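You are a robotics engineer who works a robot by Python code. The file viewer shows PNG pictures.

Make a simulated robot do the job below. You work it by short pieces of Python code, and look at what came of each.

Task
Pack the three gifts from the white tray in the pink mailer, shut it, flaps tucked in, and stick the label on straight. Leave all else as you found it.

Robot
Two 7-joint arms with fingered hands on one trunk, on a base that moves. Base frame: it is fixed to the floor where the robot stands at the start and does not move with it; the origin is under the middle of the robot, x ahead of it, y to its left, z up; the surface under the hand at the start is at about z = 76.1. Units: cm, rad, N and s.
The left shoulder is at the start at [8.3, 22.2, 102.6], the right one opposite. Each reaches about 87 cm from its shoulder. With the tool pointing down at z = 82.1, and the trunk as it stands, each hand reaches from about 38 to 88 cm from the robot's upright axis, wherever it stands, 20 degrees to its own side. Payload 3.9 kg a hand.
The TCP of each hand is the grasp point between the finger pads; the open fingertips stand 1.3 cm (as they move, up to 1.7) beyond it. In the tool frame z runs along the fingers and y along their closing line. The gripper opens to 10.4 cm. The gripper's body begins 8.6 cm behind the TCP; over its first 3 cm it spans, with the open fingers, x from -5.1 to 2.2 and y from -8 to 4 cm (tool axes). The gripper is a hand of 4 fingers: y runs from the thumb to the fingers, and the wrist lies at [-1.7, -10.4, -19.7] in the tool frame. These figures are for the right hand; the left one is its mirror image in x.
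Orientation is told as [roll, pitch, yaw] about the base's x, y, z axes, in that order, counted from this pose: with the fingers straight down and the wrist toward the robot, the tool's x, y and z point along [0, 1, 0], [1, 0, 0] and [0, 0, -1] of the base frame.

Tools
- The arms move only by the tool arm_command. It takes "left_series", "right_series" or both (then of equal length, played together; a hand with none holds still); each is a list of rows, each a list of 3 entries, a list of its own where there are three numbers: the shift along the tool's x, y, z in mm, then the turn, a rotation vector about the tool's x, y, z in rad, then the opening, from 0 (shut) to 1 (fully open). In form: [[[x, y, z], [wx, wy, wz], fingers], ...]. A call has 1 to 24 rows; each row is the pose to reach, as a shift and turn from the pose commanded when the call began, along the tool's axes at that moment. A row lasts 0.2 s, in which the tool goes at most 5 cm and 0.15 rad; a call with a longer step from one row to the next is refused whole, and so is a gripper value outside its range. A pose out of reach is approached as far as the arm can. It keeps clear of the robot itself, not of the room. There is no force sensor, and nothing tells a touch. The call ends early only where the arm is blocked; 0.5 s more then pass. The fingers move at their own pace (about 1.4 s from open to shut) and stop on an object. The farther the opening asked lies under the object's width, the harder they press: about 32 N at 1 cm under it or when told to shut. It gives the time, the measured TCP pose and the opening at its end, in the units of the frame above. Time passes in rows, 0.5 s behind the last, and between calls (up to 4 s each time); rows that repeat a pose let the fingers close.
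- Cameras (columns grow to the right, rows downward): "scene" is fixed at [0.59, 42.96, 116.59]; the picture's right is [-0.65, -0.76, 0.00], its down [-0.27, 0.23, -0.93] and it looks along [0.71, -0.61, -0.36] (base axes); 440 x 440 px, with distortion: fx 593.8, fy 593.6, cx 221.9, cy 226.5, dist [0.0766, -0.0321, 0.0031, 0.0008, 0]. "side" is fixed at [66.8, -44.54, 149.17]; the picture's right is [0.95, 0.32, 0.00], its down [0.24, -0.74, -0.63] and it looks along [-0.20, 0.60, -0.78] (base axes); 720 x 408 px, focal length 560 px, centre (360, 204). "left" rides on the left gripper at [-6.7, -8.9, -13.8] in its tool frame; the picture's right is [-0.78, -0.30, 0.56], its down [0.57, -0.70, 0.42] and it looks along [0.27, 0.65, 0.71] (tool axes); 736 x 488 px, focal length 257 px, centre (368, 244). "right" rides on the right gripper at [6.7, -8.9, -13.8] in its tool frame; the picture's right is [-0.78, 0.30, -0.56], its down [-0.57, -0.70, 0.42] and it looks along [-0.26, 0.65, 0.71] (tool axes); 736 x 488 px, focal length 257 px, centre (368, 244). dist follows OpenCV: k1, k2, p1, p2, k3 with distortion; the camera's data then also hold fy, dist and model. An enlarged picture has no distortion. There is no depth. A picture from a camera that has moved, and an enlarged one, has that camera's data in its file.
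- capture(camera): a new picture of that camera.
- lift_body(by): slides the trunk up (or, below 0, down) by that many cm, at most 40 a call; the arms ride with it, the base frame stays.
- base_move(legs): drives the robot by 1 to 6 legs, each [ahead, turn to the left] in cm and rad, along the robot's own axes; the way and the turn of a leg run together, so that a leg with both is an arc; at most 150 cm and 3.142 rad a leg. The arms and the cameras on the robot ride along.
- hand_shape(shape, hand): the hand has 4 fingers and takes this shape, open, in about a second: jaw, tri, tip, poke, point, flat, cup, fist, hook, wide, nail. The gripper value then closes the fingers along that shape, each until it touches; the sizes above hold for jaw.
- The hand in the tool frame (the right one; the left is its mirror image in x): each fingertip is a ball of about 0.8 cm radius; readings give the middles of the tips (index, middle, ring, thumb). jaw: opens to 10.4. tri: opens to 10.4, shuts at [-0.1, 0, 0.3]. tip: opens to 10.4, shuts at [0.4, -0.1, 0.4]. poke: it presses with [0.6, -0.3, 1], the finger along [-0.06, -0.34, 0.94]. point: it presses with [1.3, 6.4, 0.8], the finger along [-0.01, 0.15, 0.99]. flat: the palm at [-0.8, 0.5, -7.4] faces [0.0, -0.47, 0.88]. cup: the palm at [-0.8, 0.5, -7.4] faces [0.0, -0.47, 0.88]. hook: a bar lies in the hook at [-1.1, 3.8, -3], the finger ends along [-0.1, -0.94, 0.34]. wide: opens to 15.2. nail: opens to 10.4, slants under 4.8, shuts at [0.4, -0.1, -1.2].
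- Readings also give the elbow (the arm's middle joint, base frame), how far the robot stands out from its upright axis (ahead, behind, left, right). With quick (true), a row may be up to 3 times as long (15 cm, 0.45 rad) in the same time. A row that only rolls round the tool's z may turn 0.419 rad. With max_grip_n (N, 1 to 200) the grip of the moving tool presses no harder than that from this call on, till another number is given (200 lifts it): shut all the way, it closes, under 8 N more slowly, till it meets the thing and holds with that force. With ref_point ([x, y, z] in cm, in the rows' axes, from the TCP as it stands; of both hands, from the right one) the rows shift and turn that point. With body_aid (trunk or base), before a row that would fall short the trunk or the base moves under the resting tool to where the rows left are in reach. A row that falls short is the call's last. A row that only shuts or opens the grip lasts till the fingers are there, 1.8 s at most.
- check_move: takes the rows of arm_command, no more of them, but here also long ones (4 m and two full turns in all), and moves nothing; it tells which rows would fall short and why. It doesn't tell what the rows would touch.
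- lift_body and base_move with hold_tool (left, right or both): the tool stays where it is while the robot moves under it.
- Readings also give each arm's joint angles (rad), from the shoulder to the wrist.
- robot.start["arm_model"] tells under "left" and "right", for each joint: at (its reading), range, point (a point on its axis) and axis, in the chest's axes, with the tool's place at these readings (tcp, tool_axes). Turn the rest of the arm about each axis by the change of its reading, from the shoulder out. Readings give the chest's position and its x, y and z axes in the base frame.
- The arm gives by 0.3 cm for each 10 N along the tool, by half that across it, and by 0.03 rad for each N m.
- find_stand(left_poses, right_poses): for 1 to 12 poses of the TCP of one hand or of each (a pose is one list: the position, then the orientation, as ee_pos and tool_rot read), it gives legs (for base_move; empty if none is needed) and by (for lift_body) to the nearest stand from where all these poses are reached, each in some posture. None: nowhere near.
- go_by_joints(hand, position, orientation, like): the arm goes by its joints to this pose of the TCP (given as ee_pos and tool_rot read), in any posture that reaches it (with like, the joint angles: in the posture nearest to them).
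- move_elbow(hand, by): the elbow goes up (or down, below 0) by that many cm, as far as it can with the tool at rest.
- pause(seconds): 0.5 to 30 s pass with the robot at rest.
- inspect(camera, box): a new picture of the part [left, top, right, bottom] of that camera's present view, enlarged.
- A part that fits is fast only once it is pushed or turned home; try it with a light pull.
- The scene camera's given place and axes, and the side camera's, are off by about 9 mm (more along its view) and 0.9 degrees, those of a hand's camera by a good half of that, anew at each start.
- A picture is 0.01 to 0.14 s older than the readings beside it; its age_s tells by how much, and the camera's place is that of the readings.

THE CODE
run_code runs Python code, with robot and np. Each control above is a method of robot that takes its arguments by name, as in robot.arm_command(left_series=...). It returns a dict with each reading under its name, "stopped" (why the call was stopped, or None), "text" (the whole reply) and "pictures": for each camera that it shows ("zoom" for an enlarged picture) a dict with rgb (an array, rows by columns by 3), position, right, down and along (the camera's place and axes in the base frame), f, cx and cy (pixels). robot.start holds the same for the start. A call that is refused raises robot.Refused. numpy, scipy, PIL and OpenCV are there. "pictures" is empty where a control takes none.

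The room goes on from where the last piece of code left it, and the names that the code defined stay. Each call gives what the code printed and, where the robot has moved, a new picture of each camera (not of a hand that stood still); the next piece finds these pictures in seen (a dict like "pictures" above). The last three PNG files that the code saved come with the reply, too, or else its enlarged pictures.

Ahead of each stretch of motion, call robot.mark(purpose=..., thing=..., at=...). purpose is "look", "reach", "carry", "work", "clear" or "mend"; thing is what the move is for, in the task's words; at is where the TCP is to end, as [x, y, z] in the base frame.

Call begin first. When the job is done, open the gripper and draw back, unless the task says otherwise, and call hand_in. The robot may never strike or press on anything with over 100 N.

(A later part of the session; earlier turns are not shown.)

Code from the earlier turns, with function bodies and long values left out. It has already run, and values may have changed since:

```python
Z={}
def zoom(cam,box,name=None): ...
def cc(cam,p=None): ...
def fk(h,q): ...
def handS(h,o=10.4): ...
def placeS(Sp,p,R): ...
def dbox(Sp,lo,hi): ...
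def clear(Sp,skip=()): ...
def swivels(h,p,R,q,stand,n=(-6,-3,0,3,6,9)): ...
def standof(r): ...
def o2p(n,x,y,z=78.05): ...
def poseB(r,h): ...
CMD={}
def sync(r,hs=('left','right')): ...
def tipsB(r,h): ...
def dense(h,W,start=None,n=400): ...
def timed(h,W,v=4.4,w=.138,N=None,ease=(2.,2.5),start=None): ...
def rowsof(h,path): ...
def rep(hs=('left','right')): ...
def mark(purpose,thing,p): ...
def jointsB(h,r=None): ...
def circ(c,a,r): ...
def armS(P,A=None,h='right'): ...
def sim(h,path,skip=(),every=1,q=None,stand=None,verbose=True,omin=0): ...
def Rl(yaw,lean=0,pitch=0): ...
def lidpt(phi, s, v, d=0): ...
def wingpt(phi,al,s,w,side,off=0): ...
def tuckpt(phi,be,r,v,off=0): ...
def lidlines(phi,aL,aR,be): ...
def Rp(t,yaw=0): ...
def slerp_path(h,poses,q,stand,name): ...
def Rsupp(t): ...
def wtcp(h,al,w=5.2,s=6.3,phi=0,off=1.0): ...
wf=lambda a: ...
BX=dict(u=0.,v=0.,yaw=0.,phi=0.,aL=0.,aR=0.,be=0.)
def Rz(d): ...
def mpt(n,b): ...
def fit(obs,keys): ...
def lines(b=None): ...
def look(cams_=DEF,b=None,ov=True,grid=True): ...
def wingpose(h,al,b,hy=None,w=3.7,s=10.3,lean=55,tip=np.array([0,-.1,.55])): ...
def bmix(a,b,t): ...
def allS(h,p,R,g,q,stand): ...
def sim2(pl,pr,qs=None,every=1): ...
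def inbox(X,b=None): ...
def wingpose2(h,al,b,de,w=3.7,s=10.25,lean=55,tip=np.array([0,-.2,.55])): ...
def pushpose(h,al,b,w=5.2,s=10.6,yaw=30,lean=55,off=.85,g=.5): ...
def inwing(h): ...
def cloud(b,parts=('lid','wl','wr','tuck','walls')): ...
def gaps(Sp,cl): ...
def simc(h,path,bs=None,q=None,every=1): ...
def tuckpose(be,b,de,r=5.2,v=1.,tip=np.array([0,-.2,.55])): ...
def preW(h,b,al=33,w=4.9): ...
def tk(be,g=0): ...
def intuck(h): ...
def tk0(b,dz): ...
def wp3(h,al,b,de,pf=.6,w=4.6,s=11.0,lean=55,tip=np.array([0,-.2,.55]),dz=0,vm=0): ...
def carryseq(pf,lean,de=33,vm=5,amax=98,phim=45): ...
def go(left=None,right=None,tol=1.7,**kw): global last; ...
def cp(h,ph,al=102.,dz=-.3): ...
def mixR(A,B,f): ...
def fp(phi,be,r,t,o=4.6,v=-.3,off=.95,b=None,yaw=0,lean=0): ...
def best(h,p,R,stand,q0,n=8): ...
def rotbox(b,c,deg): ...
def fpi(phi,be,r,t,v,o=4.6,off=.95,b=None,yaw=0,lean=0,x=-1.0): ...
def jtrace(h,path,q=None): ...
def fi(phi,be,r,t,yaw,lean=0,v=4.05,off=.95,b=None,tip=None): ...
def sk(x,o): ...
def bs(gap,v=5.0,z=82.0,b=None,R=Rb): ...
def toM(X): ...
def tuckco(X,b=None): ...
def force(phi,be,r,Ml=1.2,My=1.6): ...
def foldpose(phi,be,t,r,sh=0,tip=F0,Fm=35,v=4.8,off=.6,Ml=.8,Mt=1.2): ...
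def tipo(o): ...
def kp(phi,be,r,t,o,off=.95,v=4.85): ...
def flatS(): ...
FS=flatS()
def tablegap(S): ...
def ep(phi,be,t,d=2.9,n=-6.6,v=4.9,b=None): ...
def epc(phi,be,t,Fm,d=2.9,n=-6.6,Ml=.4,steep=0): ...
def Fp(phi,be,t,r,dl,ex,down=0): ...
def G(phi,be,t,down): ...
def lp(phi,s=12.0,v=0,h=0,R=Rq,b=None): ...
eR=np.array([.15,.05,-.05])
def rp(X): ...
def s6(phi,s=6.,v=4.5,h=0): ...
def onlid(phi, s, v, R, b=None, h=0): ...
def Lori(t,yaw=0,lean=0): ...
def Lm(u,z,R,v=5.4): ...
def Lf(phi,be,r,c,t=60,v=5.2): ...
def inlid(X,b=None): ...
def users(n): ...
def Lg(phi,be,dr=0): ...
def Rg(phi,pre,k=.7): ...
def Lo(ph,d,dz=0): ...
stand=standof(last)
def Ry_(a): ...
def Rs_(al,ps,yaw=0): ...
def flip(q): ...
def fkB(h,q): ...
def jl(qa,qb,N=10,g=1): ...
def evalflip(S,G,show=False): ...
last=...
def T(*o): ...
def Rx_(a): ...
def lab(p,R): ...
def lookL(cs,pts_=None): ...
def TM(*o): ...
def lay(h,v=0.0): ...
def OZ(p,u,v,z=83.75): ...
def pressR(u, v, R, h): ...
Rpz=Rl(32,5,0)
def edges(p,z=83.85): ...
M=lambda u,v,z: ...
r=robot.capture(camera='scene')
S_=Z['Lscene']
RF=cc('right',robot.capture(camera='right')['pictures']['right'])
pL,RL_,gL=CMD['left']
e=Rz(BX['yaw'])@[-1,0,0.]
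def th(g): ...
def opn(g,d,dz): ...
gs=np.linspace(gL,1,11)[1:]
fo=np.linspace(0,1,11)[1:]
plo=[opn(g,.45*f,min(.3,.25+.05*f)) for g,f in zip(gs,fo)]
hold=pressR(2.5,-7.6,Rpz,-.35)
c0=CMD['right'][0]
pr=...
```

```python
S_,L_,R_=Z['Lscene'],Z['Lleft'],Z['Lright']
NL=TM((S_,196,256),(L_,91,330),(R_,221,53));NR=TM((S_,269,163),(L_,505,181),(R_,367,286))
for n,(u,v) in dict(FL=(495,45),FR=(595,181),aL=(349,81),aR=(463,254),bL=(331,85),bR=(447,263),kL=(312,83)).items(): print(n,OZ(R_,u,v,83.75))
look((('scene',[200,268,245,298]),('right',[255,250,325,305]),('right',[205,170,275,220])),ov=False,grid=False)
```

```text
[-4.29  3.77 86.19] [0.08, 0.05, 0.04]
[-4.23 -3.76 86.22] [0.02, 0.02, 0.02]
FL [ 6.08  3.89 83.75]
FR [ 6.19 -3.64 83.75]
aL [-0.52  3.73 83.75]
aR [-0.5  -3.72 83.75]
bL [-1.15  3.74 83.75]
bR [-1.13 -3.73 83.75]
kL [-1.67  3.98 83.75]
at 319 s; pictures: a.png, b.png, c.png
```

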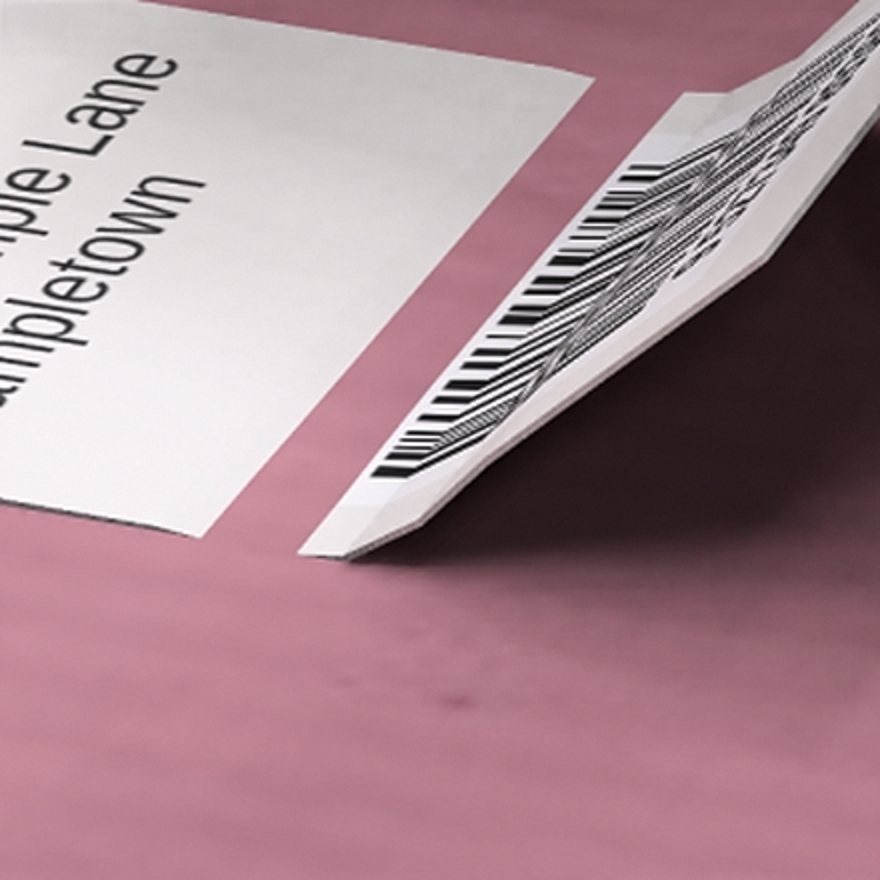

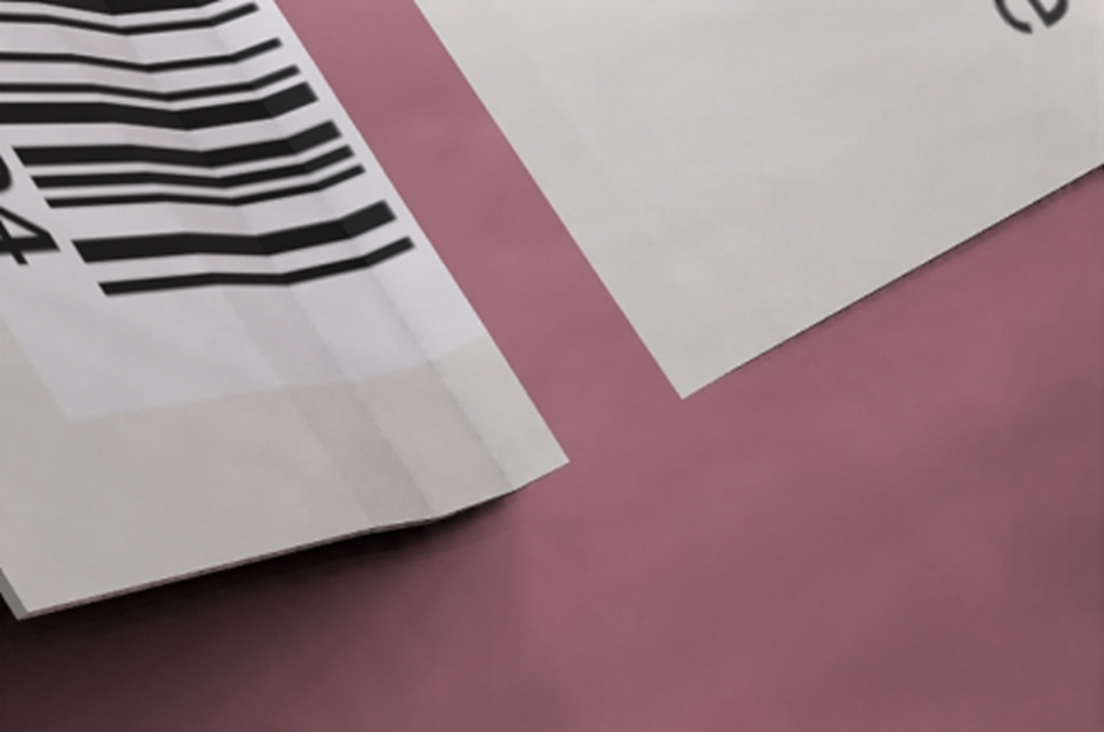

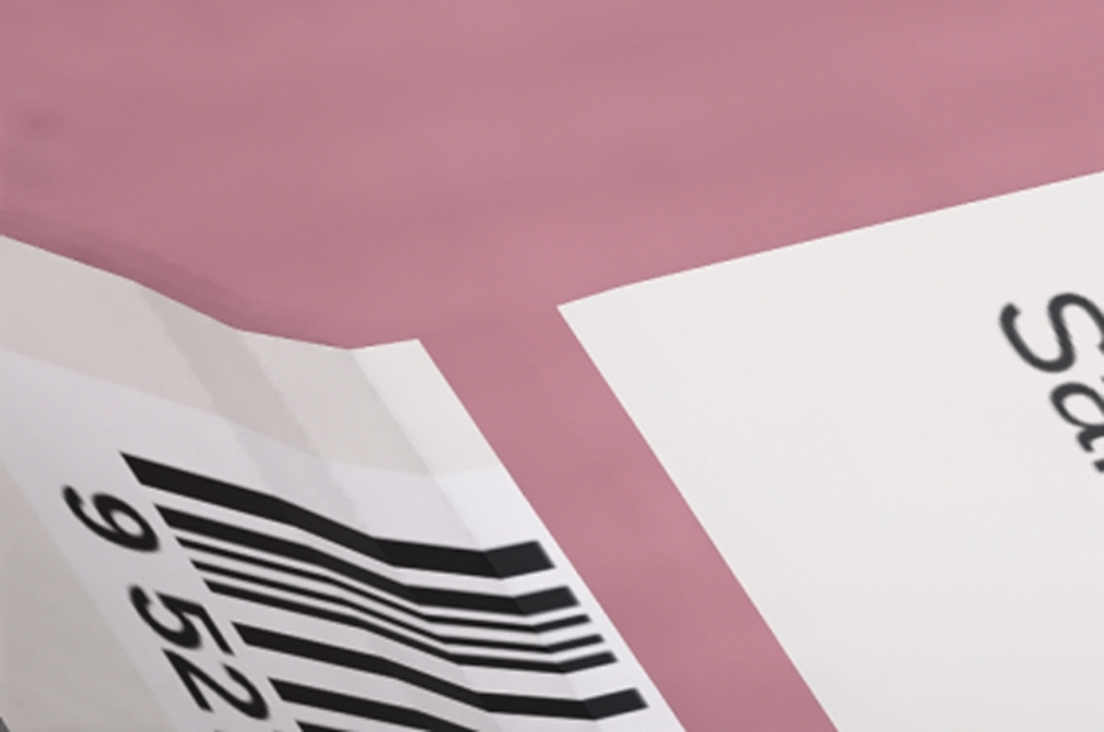

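```python
p0,Rr,g0=CMD['left'];e=Rz(BX['yaw'])@[-1,0,0.]
pl=[(p0+e*d+[0,0,dz],Rr,g0) for d,dz in((.15,-.05),(.45,-.1),(.85,-.15),(1.2,-.15))]
mark('clear','label',pl[-1][0]);go(left=pl)
lookL((('scene',[190,225,300,305]),('right',[100,150,400,400])))
```

```text
t 320.9 left tcp [-6.71  0.31 90.65] err [-0.11  0.13 -0.02] [-0.14 -0.31  0.  ] open 10.17 q [-0.632, 0.298, -0.548, 2.36, 0.578, 0.066, -0.408] elbow [-62.47   9.69  93.4 ]
  tipsT [[-1.31, 5.92, 0.31], [1.13, 6.06, 0.36], [3.44, 5.94, 0.03], [-0.05, -5.99, 0.08]] 
  tipsB [[-3.79, -0.56, 95.9], [-3.14, 1.76, 95.48], [-2.97, 4.04, 95.03], [-9.63, -0.23, 85.45]]
  stand [-48.15 -15.72   0.2  117.25]
at 322 s; pictures: scene, left, side, a.png, b.png
```

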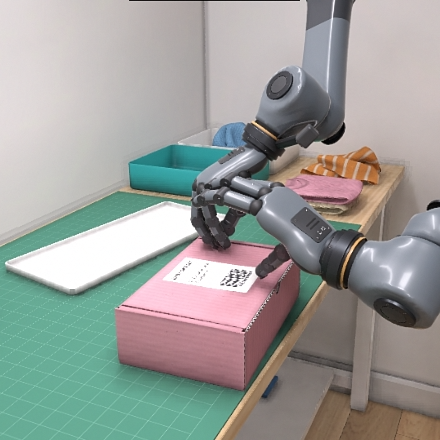

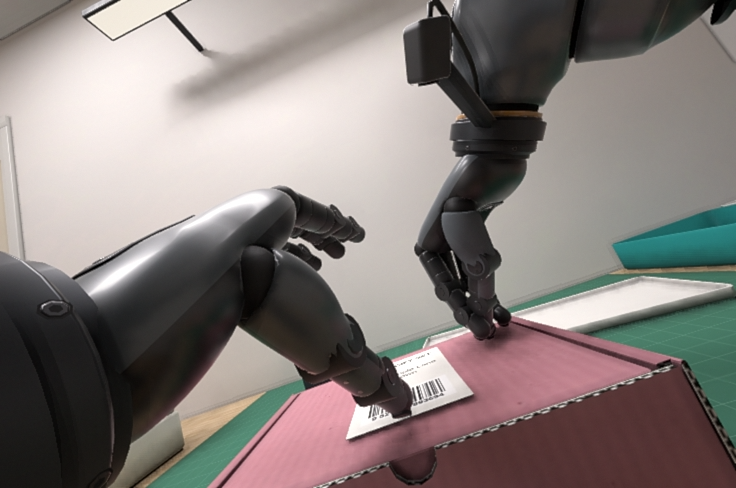

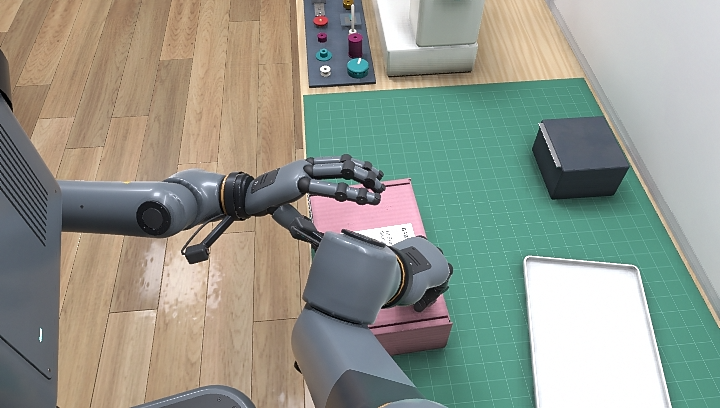

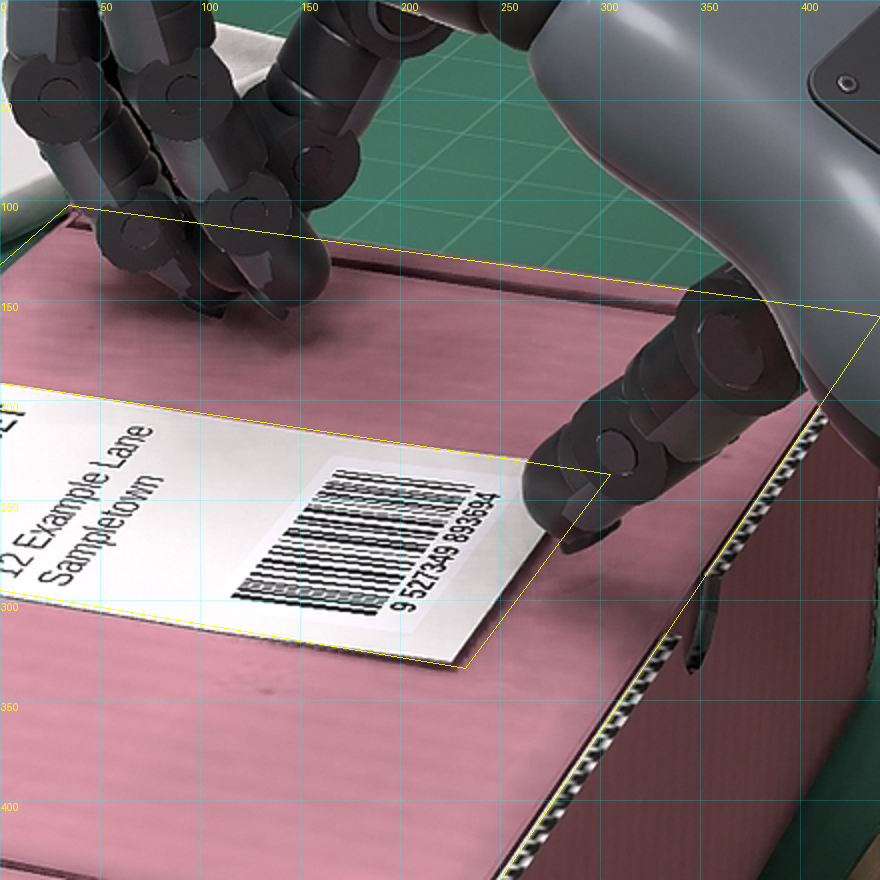

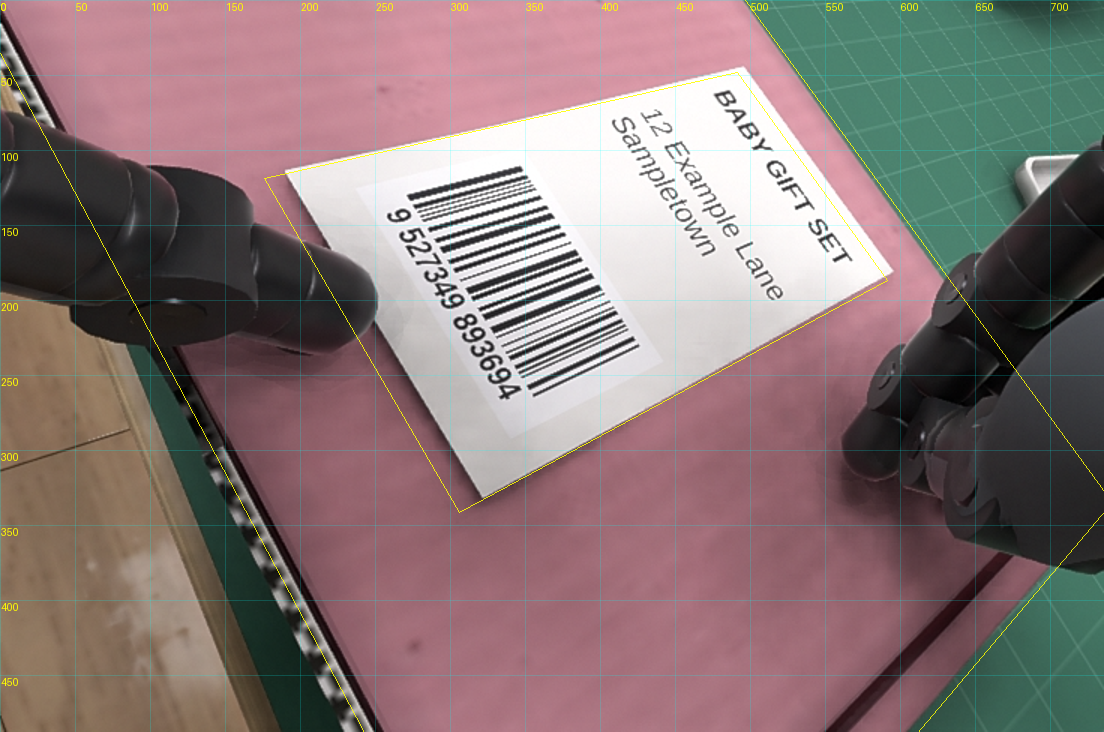

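```python
print(edges(Z['Lright'],83.78))
M=lambda u,v,z:inbox([u,v,z])
gS=.4;TL3=np.array([[-.9,2.85,.39],[1.0,2.85,.35],[3.23,2.85,0],[0,-2.9,.36]])
Rst=Rx_(-2)@Rp(58,-10)
def atT(X,R=Rst,g=gS): return (np.array(X)-R@th(g),R,g)      # pose with the thumb's ball at X
p0,Rr,g0=CMD['left'];T0=p0+Rr@th(1);print(toM(T0))
W=[atT(M(-8.3,.7,85.4),mixR(Rr,Rst,.25),.85),atT(M(-10,1.6,83.8),mixR(Rr,Rst,.65),.62),atT(M(-9.8,2.4,81),Rst,gS)]
pl=timed('left',W,v=2.2,ease=(1.5,1))
Tp=M(-8.95,2.5,80.7)
pl+=[atT(Tp+[d,0,0]) for d in(0,.7,1.6,2.5,3.2,3.5)]
cl=cloud(BX)
for c in pl: S=placeS(handS('left',c[2]*10.4),c[0],c[1]);print(toM(c[0]).round(2),round(c[2],2),gaps(S,cl),round(tablegap(S),1))
# right: lift and go to where the flat shape is taken
Rf=Rp(12,8);FSR=FS*[-1,1,1,1];TM_=np.array([-1.1,10.7,-2.05])
def Rm(u,v,h,b=None): return (inbox([u,v,84.6+h],b)-Rf@TM_,Rf,1)
Bh=dict(BX,u=0,v=0,yaw=1)
up=(np.array([-2.,-8,90]),mixR(Rpz,Rf,.6),0)
c0=CMD['right'][0];pr=timed('right',[(c0+[0,0,2],Rpz,0),up],v=2,ease=(1.5,2));pr+=[pr[-1]]*(len(pl)-len(pr))
sim2(pl,pr,every=2)
print(robot.check_move(left_series=rowsof('left',pl),right_series=rowsof('right',pr))['text'])
# wipe clearances with left steady
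tip=inbox([-6.0,9.7,84.6],Bh);Lst=(tip-Rst@TL3[1],Rst,gS);qL_,_,_,SaL,ShL=allS('left',*Lst,np.array(last['left_joint angles']),stand);SL=np.vstack([SaL,ShL])
print('L steady',Lst[0]+TL3@Rst.T,tablegap(ShL),qL_)
q=np.array(last['right_joint angles'])
for c in(Rm(6.3,.6,3,Bh),Rm(6.3,.6,0,Bh),Rm(1,.6,0,Bh),Rm(-4.2,.6,0,Bh)):
    q,e_,P,Sa,_=allS('right',*c,q,stand);S=placeS(FSR,c[0],c[1]);SR=np.vstack([S,Sa]);d=np.linalg.norm(SL[:,None,:3]-SR[None,:,:3],axis=2)-SL[:,None,3]-SR[None,:,3];i,j=np.unravel_index(d.argmin(),d.shape)
    print(c[0],'e%.1f'%e_,q,'gapL %.1f'%d.min(),SL[i,:3].round(0),gaps(S,cloud(Bh,('lid','walls'))))
```

```text
{'left': (np.float64(0.98), np.float64(3.85), np.float64(0.005)), 'right': (np.float64(0.73), np.float64(-3.72), np.float64(0.004))}
[-6.1   0.09 85.46]
[-3.82  0.48 90.57] 0.97 {'lid': 0.8, 'wl': 9.6, 'wr': 10.5, 'tuck': 1.0, 'walls': 1.3} 8.4
[-5.82  0.81 89.95] 0.85 {'lid': 0.9, 'wl': 9.5, 'wr': 11.1, 'tuck': 0.9, 'walls': 0.9} 8.3
[-7.45  1.19 88.65] 0.72 {'lid': 1.2, 'wl': 9.2, 'wr': 11.7, 'tuck': 1.2, 'walls': 1.0} 7.6
[-8.29  1.61 86.78] 0.58 {'lid': 1.4, 'wl': 8.1, 'wr': 12.2, 'tuck': 1.4, 'walls': 1.1} 6.3
[-8.57  2.01 84.71] 0.45 {'lid': 1.9, 'wl': 6.4, 'wr': 11.6, 'tuck': 1.4, 'walls': 1.1} 4.8
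[-8.59  2.2  83.66] 0.4 {'lid': 1.3, 'wl': 5.7, 'wr': 11.5, 'tuck': 1.2, 'walls': 1.0} 4.0
[-7.74  2.3  83.36] 0.4 {'lid': 1.1, 'wl': 5.4, 'wr': 11.5, 'tuck': 0.4, 'walls': 0.1} 3.7
[-7.04  2.26 83.36] 0.4 {'lid': 1.1, 'wl': 5.5, 'wr': 11.5, 'tuck': -0.3, 'walls': -0.6} 3.7
[-6.15  2.2  83.36] 0.4 {'lid': 1.0, 'wl': 5.5, 'wr': 11.4, 'tuck': -0.9, 'walls': -0.8} 3.7
[-5.25  2.14 83.36] 0.4 {'lid': 0.5, 'wl': 5.6, 'wr': 11.3, 'tuck': -0.9, 'walls': -0.9} 3.7
[-4.55  2.1  83.36] 0.4 {'lid': 0.0, 'wl': 5.6, 'wr': 11.3, 'tuck': -1.1, 'walls': -1.0} 3.7
[-4.25  2.08 83.36] 0.4 {'lid': -0.2, 'wl': 5.5, 'wr': 11.3, 'tuck': -0.9, 'walls': -0.8} 3.7
0 gap 5.3 [-4. -1. 96.] | L e0.0 [-0.65  0.31 -0.55  2.37  0.57  0.07 -0.41] [-63.  10.  94.] | R e0.0 [ 1.73  0.94 -2.19  2.22  0.37 -0.72  2.01] [ -8. -44. 126.]
2 gap 8.1 [-9. -0. 92.] | L e0.0 [-0.76  0.41 -0.58  2.39  0.53  0.18 -0.46] [-66.  12.  96.] | R e0.0 [ 1.82  0.97 -2.18  2.3   0.44 -0.8   2.02] [ -9. -44. 129.]
4 gap 10.0 [-10.   0.  87.] | L e0.0 [-0.76  0.45 -0.59  2.3   0.51  0.28 -0.49] [-67.  13.  97.] | R e0.0 [ 1.82  0.91 -2.15  2.37  0.44 -1.08  2.19] [ -8. -42. 128.]
6 gap 10.2 [-10.   1.  86.] | L e0.0 [-0.72  0.44 -0.59  2.25  0.51  0.29 -0.5 ] [-66.  13.  96.] | R e0.0 [ 1.81  0.9  -2.15  2.37  0.44 -1.12  2.22] [ -8. -42. 128.]
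8 gap 9.3 [-8.  1. 86.] | L e0.0 [-0.68  0.4  -0.58  2.23  0.52  0.25 -0.5 ] [-64.  12.  95.] | R e0.0 [ 1.81  0.9  -2.15  2.37  0.44 -1.12  2.22] [ -8. -42. 128.]
10 gap 8.4 [-6.  1. 86.] | L e0.0 [-0.63  0.36 -0.56  2.2   0.53  0.22 -0.51] [-63.  12.  94.] | R e0.0 [ 1.81  0.9  -2.15  2.37  0.44 -1.12  2.22] [ -8. -42. 128.]
11 gap 8.3 [-6.  1. 86.] | L e0.0 [-0.63  0.36 -0.56  2.2   0.53  0.21 -0.51] [-63.  12.  94.] | R e0.0 [ 1.81  0.9  -2.15  2.37  0.44 -1.12  2.22] [ -8. -42. 128.]
every row is in reach
left fingertips at the last pose, as now bent (base frame): [[53.6, -2.9, 88.2], [53.2, -0.6, 88.2], [52.2, 1.6, 88.2], [47.2, -3.7, 78.2]]
right fingertips at the last pose, as now bent (base frame): [[59.0, -8.9, 89.8], [61.1, -9.3, 89.4], [62.0, -11.0, 89.8], [60.2, -9.1, 90.1]]
L steady [[-6.46  7.72 84.64]
 [-6.17  9.59 84.6 ]
 [-6.07 11.85 84.71]
 [-9.33  8.97 79.74]] 2.7382809089046303 [-0.59  0.56 -0.45  2.17  0.63  0.3  -0.37]
[-3.81  0.4  83.37] e0.0 [ 1.61  0.43 -2.01  2.05  0.53 -1.45  2.39] gapL 4.1 [-9.  8. 87.] {'lid': 2.3, 'walls': 2.8}
[-3.81  0.4  80.37] e0.0 [ 1.57  0.39 -2.05  1.99  0.49 -1.43  2.42] gapL 2.1 [-14.  10.  88.] {'lid': -0.6, 'walls': 0.8}
[-9.11  0.31 80.37] e0.0 [ 1.55  0.32 -2.05  2.07  0.5  -1.56  2.49] gapL 1.1 [-7.  8. 86.] {'lid': -0.6, 'walls': 1.7}
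[-14.31   0.22  80.37] e0.0 [ 1.52  0.23 -2.03  2.13  0.52 -1.69  2.56] gapL 1.9 [-31.   9.  86.] {'lid': -0.7, 'walls': 0.7}
at 324 s; pictures: scene, side
```

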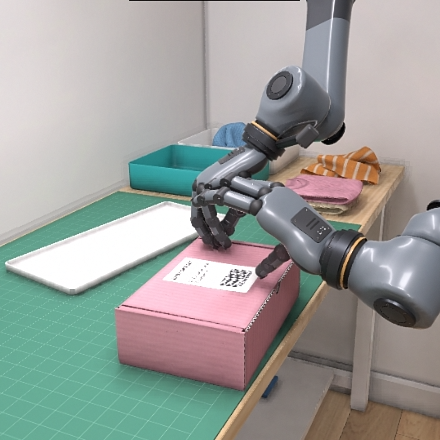

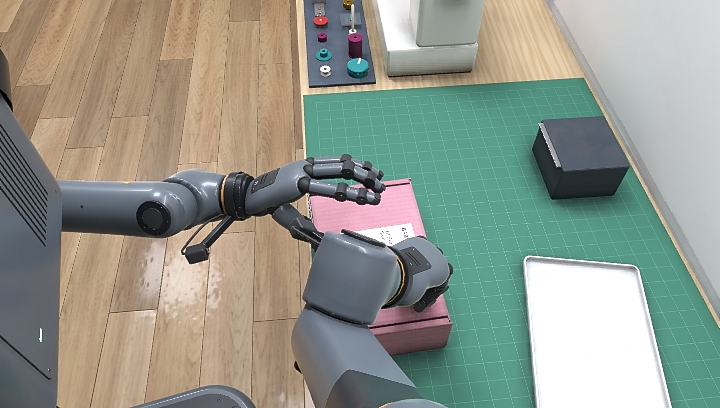

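```python
Rf=Rp(12,18)
up=(np.array([-2.,-6,89]),mixR(Rpz,Rf,.7),0)
pr=timed('right',[(c0+[0,0,1.8],Rpz,0),up],v=2,ease=(1.5,2));pr+=[pr[-1]]*(len(pl)-len(pr));sim2(pl,pr,every=4)
mark('mend','mailer',pl[-1][0]);go(left=pl,right=pr)
S=placeS(FSR,*Rm(0,0,0)[:2]);i=np.argsort(S[:,2]-S[:,3])[:6];print(S[i].round(2),FSR[i].round(2))
BX.update(u=0,v=0,yaw=1.5)
lookL((('scene',[60,170,290,400]),('right',None)))
```

```text
0 gap 5.3 [-4. -1. 96.] | L e0.0 [-0.65  0.31 -0.55  2.37  0.57  0.07 -0.41] [-63.  10.  94.] | R e0.0 [ 1.73  0.94 -2.19  2.22  0.37 -0.72  2.01] [ -8. -44. 126.]
4 gap 8.3 [-10.   0.  87.] | L e0.0 [-0.76  0.45 -0.59  2.3   0.51  0.28 -0.49] [-67.  13.  97.] | R e0.0 [ 1.77  0.84 -2.13  2.32  0.38 -1.09  2.19] [ -8. -41. 127.]
8 gap 7.5 [-8.  1. 86.] | L e0.0 [-0.68  0.4  -0.58  2.23  0.52  0.25 -0.5 ] [-64.  12.  95.] | R e0.0 [ 1.77  0.84 -2.13  2.32  0.38 -1.09  2.19] [ -8. -41. 127.]
11 gap 6.3 [-6.  1. 86.] | L e0.0 [-0.63  0.36 -0.56  2.2   0.53  0.21 -0.51] [-63.  12.  94.] | R e0.0 [ 1.77  0.84 -2.13  2.32  0.38 -1.09  2.19] [ -8. -41. 127.]
t 326.6 left tcp [-7.82  1.72 83.24] err [ 0.01 -0.08 -0.12] [ 0.01 -0.04 -0.21] open 4.23 q [-0.634, 0.354, -0.564, 2.203, 0.504, 0.209, -0.489] elbow [-62.99  11.59  93.79]
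  tipsT [[-0.93, 2.84, 0.36], [1.19, 2.87, 0.39], [3.19, 2.77, 0.01], [0.01, -3.04, 0.27]] 
  tipsB [[-6.2, 0.56, 85.5], [-5.79, 2.64, 85.44], [-5.8, 4.68, 85.48], [-9.18, 1.88, 80.51]]
t 326.6 right tcp [-1.76 -6.02 88.98] err [ 0.24 -0.02 -0.02] [-0.06  0.31 -0.17] open 0.0 q [1.785, 0.846, -2.133, 2.318, 0.391, -1.084, 2.192] elbow [ -7.53 -41.16 127.07]
  tipsT [[0.57, -0.35, 0.11], [-1.02, 0.98, 0.55], [-3.04, 0.39, 0.17], [-0.34, 0.4, -0.03]] 
  tipsB [[-2.28, -5.61, 88.84], [-0.41, -6.56, 88.55], [-0.23, -8.68, 88.8], [-1.26, -6.19, 89.06]]
  stand [-48.06 -15.7    0.2  116.81]
[[-3.62 -0.16 83.8   0.85]
 [-4.58 -0.46 84.33  0.89]
 [-3.74 -2.93 84.31  0.85]
 [-5.51  2.22 84.36  0.85]
 [-4.54 -3.12 84.74  0.89]
 [-6.25  1.91 84.78  0.89]] [[-1.2  10.33 -1.31  0.85]
 [-1.19  9.45 -2.04  0.89]
 [-3.8   9.48 -2.01  0.85]
 [ 1.64  9.41 -2.08  0.85]
 [-3.74  8.78 -2.6   0.89]
 [ 1.58  8.71 -2.65  0.89]]
at 327 s; pictures: scene, right, left, side, a.png, b.png
```

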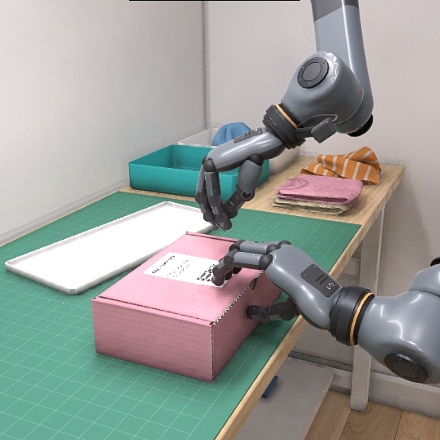

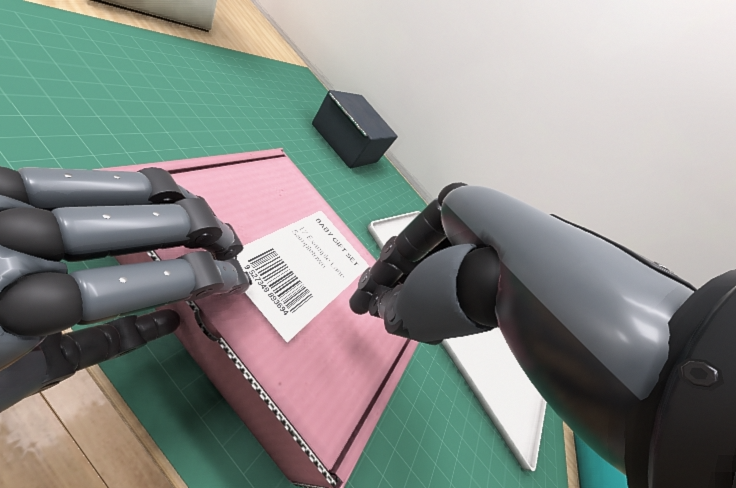

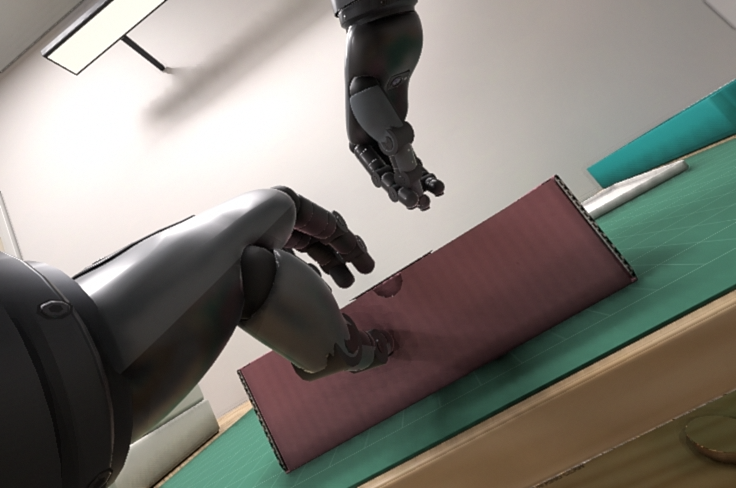

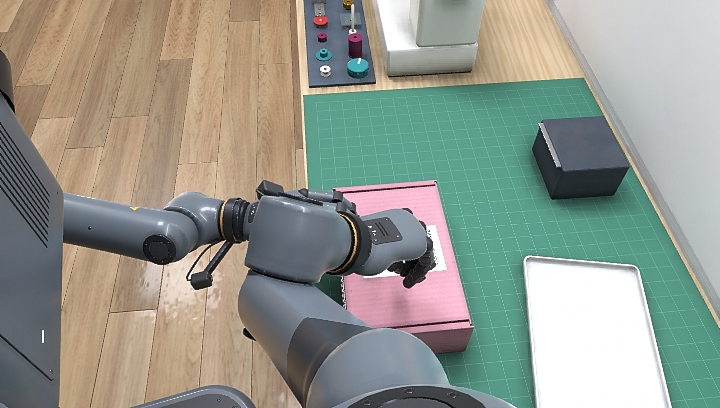

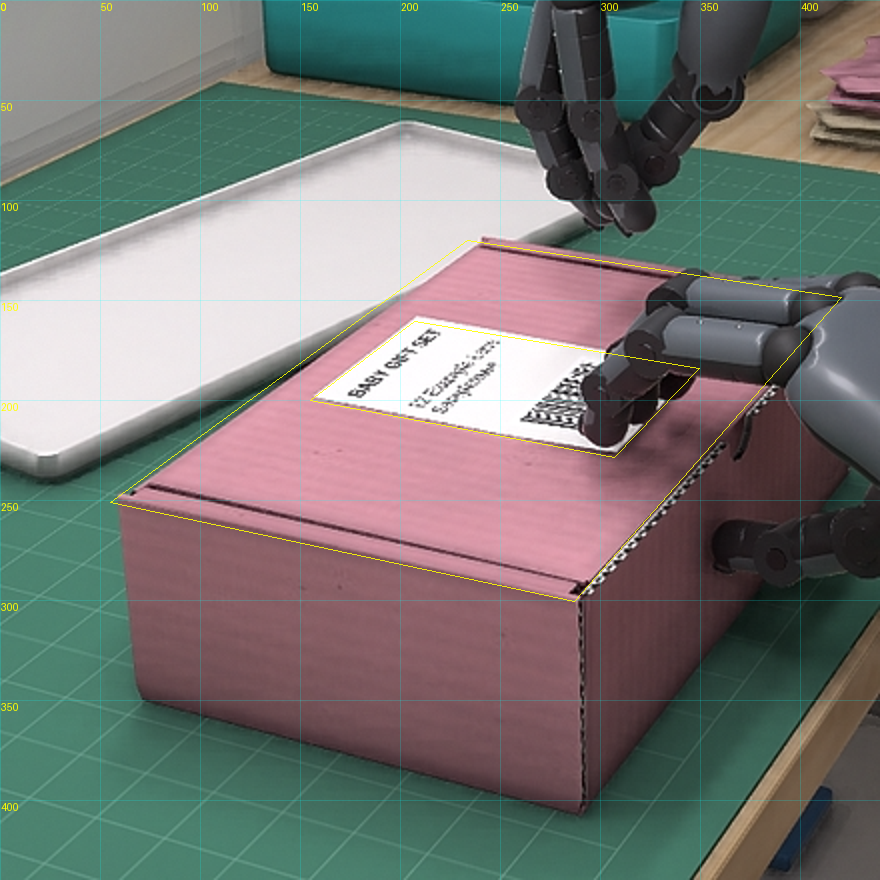

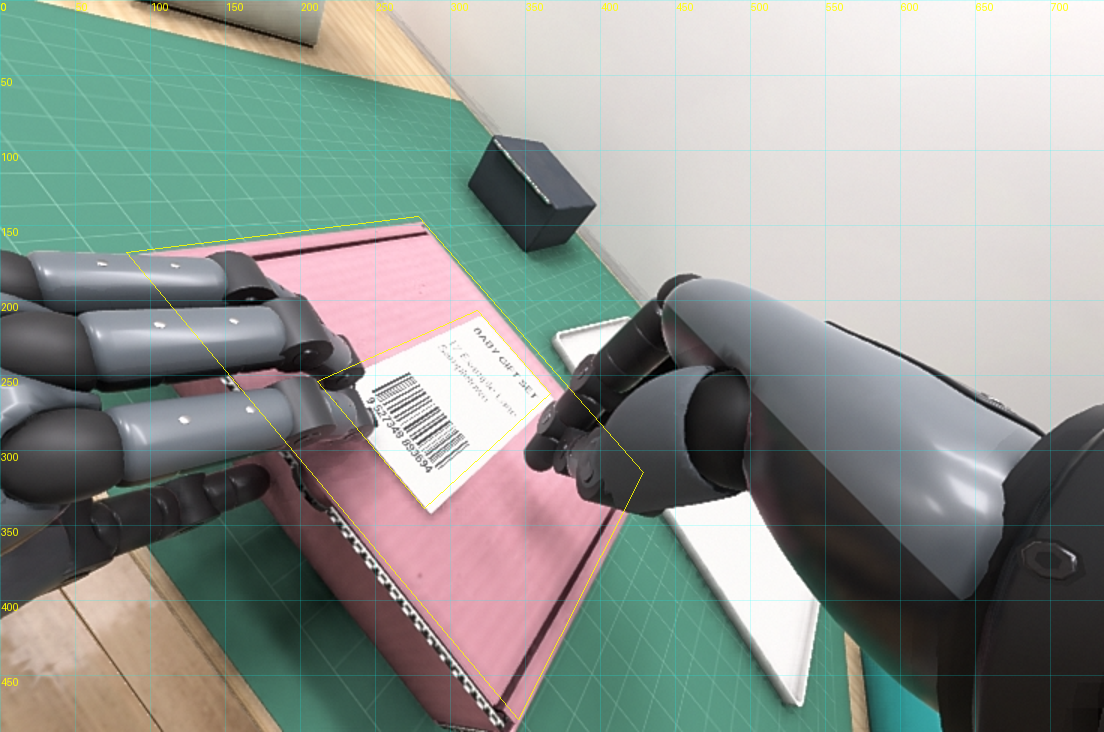

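```python
S_,R_=Z['Lscene'],Z['Lright']
fit([(S_,'BLt',59.5,249),(S_,'FLt',290,299),(S_,'FLb',291,406),(S_,'BLb',71,349),(S_,'BRt',241,118),(R_,'BLt',282,148),(R_,'FRt',343,487)],['u','v','yaw'])
mark('reach','label',Rm(6.2,1,0)[0])
last=robot.hand_shape(shape='flat',hand='right');CMD['right'][2]=1;rep(['right'])
TF=np.array(last['right_fingertips']);print((TF@Rf.T).round(2))
```

```text
{'u': -0.19, 'v': -0.31, 'yaw': 0.68, 'phi': 90, 'aL': 92, 'aR': 92, 'be': 90, 'pitch': 0} res [-0.01 -0.05 -0.06  0.01 -0.03  0.05 -0.16 -0.01 -0.08  0.08 -0.08 -0.1   0.12  0.21]
t 328.4 right tcp [-1.77 -6.   88.99] err [ 0.23 -0.   -0.01] [-0.06  0.31 -0.17] open 9.58 q [1.785, 0.846, -2.133, 2.318, 0.391, -1.084, 2.192] elbow [ -7.53 -41.16 127.07]
  tipsT [[1.54, 9.1, -1.9], [-1.12, 9.92, -1.2], [-3.81, 9.03, -1.73], [4.5, 5.32, -4.53]] 
  tipsB [[5.78, -1.35, 92.17], [7.62, -3.45, 91.53], [7.75, -6.31, 91.87], [0.88, -0.19, 94.31]]
  stand [-48.07 -15.7    0.2  116.81]
[[ 7.61  4.09  3.75]
 [ 9.34  1.86  3.24]
 [ 9.24 -1.01  3.57]
 [ 2.66  5.6   5.54]]
at 328 s; pictures: scene, right, side
```

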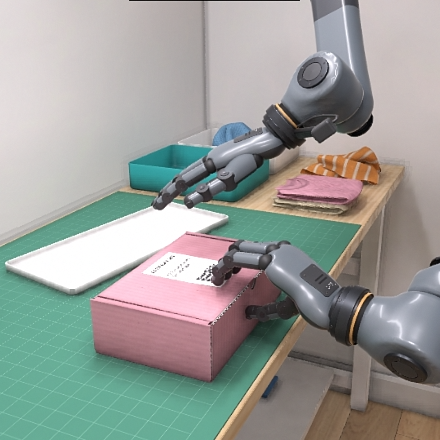

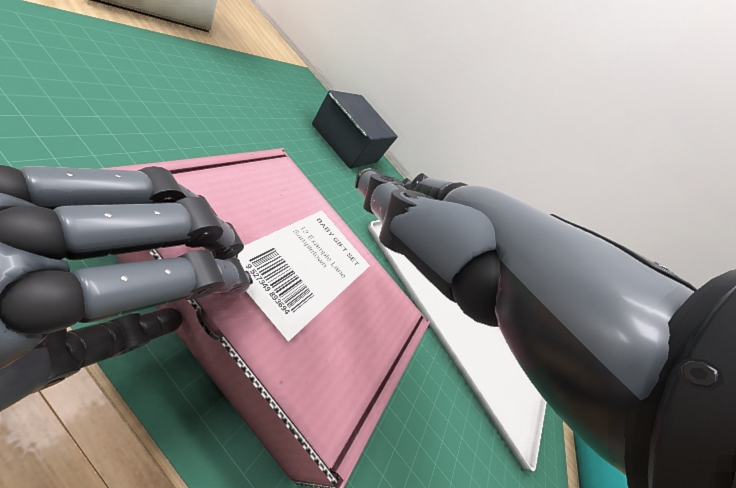

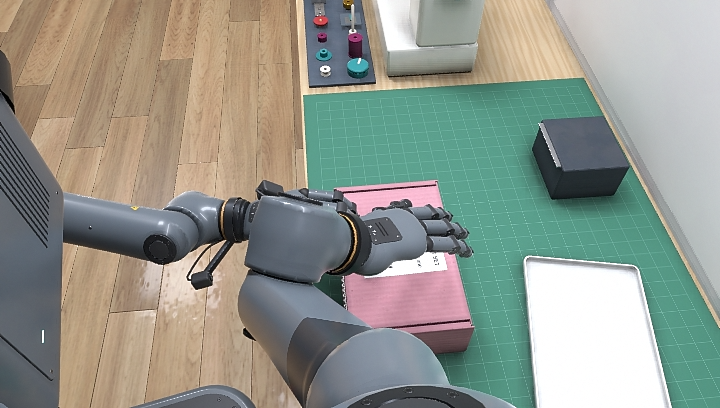

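```python
Rf=Rp(13,18+BX['yaw']);TM_=np.array([-1.15,10.1,-1.25])
def Rm(u,v,h): return (inbox([u,v,84.6+h])-Rf@TM_-eR*[1,1,0],Rf,1)
TL3=np.array(last['left_fingertips'])
Ps=inbox([-5.95,10.3,84.62])-Rst@TL3[1];print('L steady tips',toM(Ps+TL3@Rst.T))
p0=CMD['left'][0]
pl=timed('left',[(p0+[-.45,1.2,0],Rst,gS),(np.array([Ps[0]-.35,Ps[1]-1,p0[2]-.05]),Rst,gS),(Ps+[-.05,0,.3],Rst,gS)],v=2.6,ease=(1.2,1.5))+[(Ps+[0,0,-.15],Rst,gS),(Ps+[0,0,-.3],Rst,gS)]
pr=timed('right',[Rm(6.8,-.8,4.2),Rm(6.1,.9,1.0)],v=2,N=len(pl)-1,ease=(2.5,1.5))+[Rm(6.1,.9,.2)]
def chk(pl,pr,every=1):
    qL=np.array(last['left_joint angles']);qR=np.array(last['right_joint angles']);cl=cloud(BX,('lid','walls'))
    for k,(a,c) in enumerate(zip(pl,pr)):
        qL,eL_,_,SaL,ShL=allS('left',*a,qL,stand);SL=np.vstack([SaL,ShL])
        qR,e_,P,Sa,_=allS('right',*c,qR,stand);S=placeS(FSR,c[0],c[1]);SR=np.vstack([S,Sa]);d=np.linalg.norm(SL[:,None,:3]-SR[None,:,:3],axis=2)-SL[:,None,3]-SR[None,:,3];i,j=np.unravel_index(d.argmin(),d.shape)
        if k%every==0: print(k,toM(a[0]).round(1),toM(c[0]+c[1]@TM_).round(1),'e%.1f %.1f'%(eL_,e_),qR,'gap %.1f'%d.min(),SL[i,:3].round(0),'L',gaps(ShL,cl),'R',gaps(S,cl),'tab %.1f'%tablegap(S))
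chk(pl,pr)
st1=[Rm(6.1,.9,-.7),Rm(5.9,.9,-1.4)]+[Rm(u,.9,-1.6) for u in(5.2,4,2.6,1.2,-.2,-1.6,-2.9,-3.9,-4.3)]
chk([pl[-1]]*len(st1),st1,2)
print(robot.check_move(right_series=rowsof('right',pr+st1))['text'])
```

```text
L steady tips [[-6.38  8.23 84.68]
 [-5.95 10.3  84.62]
 [-5.95 12.34 84.67]
 [-9.15  9.6  79.68]]
0 [-7.9  3.  83.4] [ 7.6 -3.  91.5] e0.0 0.0 [ 1.78  0.83 -2.13  2.31  0.38 -1.11  2.21] gap 7.7 [-9.  2. 88.] L {'lid': 1.0, 'walls': 0.3} R {'lid': 7.0, 'walls': 7.1} tab 14.6
1 [-8.2  5.  83.4] [ 7.3 -2.4 90.9] e0.0 0.0 [ 1.75  0.76 -2.13  2.28  0.36 -1.18  2.26] gap 7.6 [-9.  4. 88.] L {'lid': 1.0, 'walls': 0.6} R {'lid': 6.4, 'walls': 6.5} tab 14.0
2 [-8.3  7.  83.3] [ 6.9 -1.4 89.6] e0.0 0.0 [ 1.71  0.67 -2.13  2.23  0.34 -1.26  2.31] gap 6.8 [-9.  6. 87.] L {'lid': 1.0, 'walls': 0.7} R {'lid': 5.2, 'walls': 5.4} tab 12.8
3 [-8.2  8.9 83.1] [ 6.5 -0.4 88. ] e0.0 0.0 [ 1.67  0.6  -2.13  2.18  0.33 -1.28  2.33] gap 6.3 [-8.  8. 86.] L {'lid': 0.8, 'walls': 0.6} R {'lid': 3.6, 'walls': 3.8} tab 11.1
4 [-8.   9.4 82.7] [ 6.1  0.6 86.2] e0.0 0.0 [ 1.64  0.54 -2.13  2.13  0.32 -1.29  2.35] gap 5.0 [-8.  8. 86.] L {'lid': 0.4, 'walls': 0.4} R {'lid': 1.8, 'walls': 2.3} tab 9.3
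5 [-8.   9.4 82.3] [ 5.9  0.9 85.6] e0.0 0.0 [ 1.63  0.52 -2.13  2.11  0.32 -1.29  2.36] gap 4.6 [-8.  8. 85.] L {'lid': -0.0, 'walls': 0.2} R {'lid': 1.2, 'walls': 1.8} tab 8.7
6 [-8.   9.4 82.1] [ 5.9  0.9 84.8] e0.0 0.0 [ 1.61  0.51 -2.14  2.09  0.3  -1.29  2.37] gap 4.3 [-8.  8. 85.] L {'lid': -0.2, 'walls': 0.0} R {'lid': 0.4, 'walls': 1.2} tab 7.9
0 [-8.   9.4 82.1] [ 5.9  0.9 83.9] e0.0 0.0 [ 1.59  0.5  -2.15  2.07  0.29 -1.29  2.37] gap 4.0 [-7.  8. 85.] L {'lid': -0.2, 'walls': 0.0} R {'lid': -0.5, 'walls': 0.8} tab 7.0
2 [-8.   9.4 82.1] [ 5.   0.9 83. ] e0.0 0.0 [ 1.57  0.47 -2.16  2.06  0.27 -1.31  2.39] gap 3.4 [-7.  8. 85.] L {'lid': -0.2, 'walls': 0.0} R {'lid': -0.8, 'walls': 1.6} tab 6.1
4 [-8.   9.4 82.1] [ 2.4  0.9 83. ] e0.0 0.0 [ 1.56  0.44 -2.15  2.1   0.27 -1.38  2.41] gap 2.6 [-7.  8. 84.] L {'lid': -0.2, 'walls': 0.0} R {'lid': -0.9, 'walls': 1.1} tab 6.1
6 [-8.   9.4 82.1] [-0.4  0.9 83. ] e0.0 0.0 [ 1.54  0.4  -2.15  2.15  0.28 -1.46  2.44] gap 2.2 [-7.  8. 85.] L {'lid': -0.2, 'walls': 0.0} R {'lid': -0.8, 'walls': 0.4} tab 6.1
8 [-8.   9.4 82.1] [-3.1  0.9 83. ] e0.0 0.0 [ 1.52  0.36 -2.15  2.18  0.29 -1.54  2.46] gap 2.9 [-8.  8. 86.] L {'lid': -0.2, 'walls': 0.0} R {'lid': -0.8, 'walls': 0.6} tab 6.1
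10 [-8.   9.4 82.1] [-4.5  0.9 83. ] e0.0 0.0 [ 1.51  0.33 -2.14  2.19  0.29 -1.58  2.47] gap 3.4 [-7.  8. 84.] L {'lid': -0.2, 'walls': 0.0} R {'lid': -0.9, 'walls': -0.0} tab 6.1
every row is in reach
right fingertips at the last pose, as now bent (base frame): [[51.0, -1.3, 83.4], [53.5, -2.6, 82.9], [54.7, -5.2, 83.2], [45.9, -2.1, 85.1]]
at 328 s; pictures: scene, side
```

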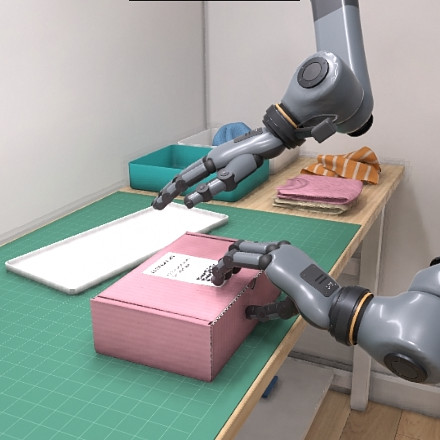

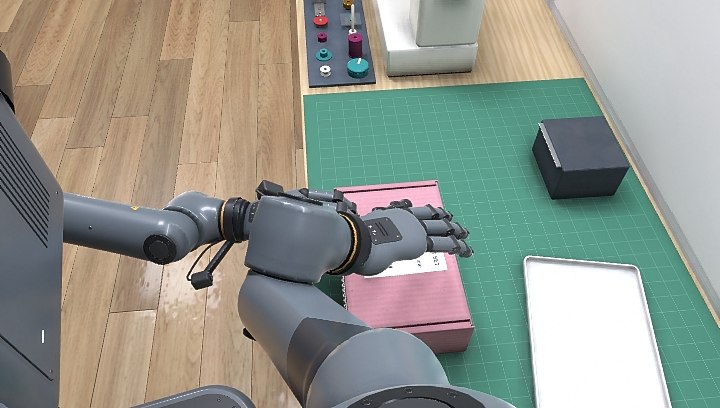

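```python
pr=timed('right',[Rm(6.4,-.8,4.2),Rm(5.5,.9,1.0)],v=2,N=len(pl)-1,ease=(2.5,1.5))+[Rm(5.5,.9,.2),Rm(5.45,.9,-.6),Rm(5.4,.9,-1.2)]
mark('work','label',pr[-1][0]);go(left=pl,right=pr)
print(toM(tipsB(last,'right')).round(2),toM(tipsB(last,'left')).round(2))
lookL((('scene',[110,215,260,335]),))
```

```text
t 330.7 left tcp [-8.35  8.86 82.11] err [-0.06 -0.13 -0.01] [ 0.06 -0.33 -0.06] open 4.23 q [-0.586, 0.572, -0.461, 2.149, 0.604, 0.33, -0.346] elbow [-62.54  17.92  95.59]
  tipsT [[-0.93, 2.84, 0.36], [1.19, 2.87, 0.39], [3.13, 2.95, 0.08], [0.0, -2.92, 0.34]] 
  tipsB [[-6.75, 7.71, 84.38], [-6.33, 9.79, 84.32], [-6.21, 11.74, 84.49], [-9.58, 8.99, 79.44]]
t 330.7 right tcp [-4.31 -1.26 80.08] err [0.07 0.11 0.17] [-0.03 -0.26  0.03] open 9.58 q [1.574, 0.478, -2.155, 2.063, 0.274, -1.309, 2.381] elbow [ -6.14 -32.32 118.12]
  tipsT [[1.71, 9.51, -2.41], [-1.08, 10.65, -2.06], [-3.9, 9.7, -2.46], [4.21, 5.6, -4.72]] 
  tipsB [[3.39, 3.16, 84.6], [5.41, 0.9, 84.53], [5.35, -2.1, 84.7], [-1.52, 4.14, 85.95]]
  stand [-48.13 -15.62   0.2  117.13]
[[ 3.62  3.43 84.6 ]
 [ 5.61  1.14 84.53]
 [ 5.52 -1.86 84.7 ]
 [-1.28  4.46 85.95]] [[-6.46  8.1  84.38]
 [-6.03 10.17 84.32]
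 [-5.88 12.12 84.49]
 [-9.28  9.42 79.44]]
at 331 s; pictures: scene, right, left, side, a.png
```

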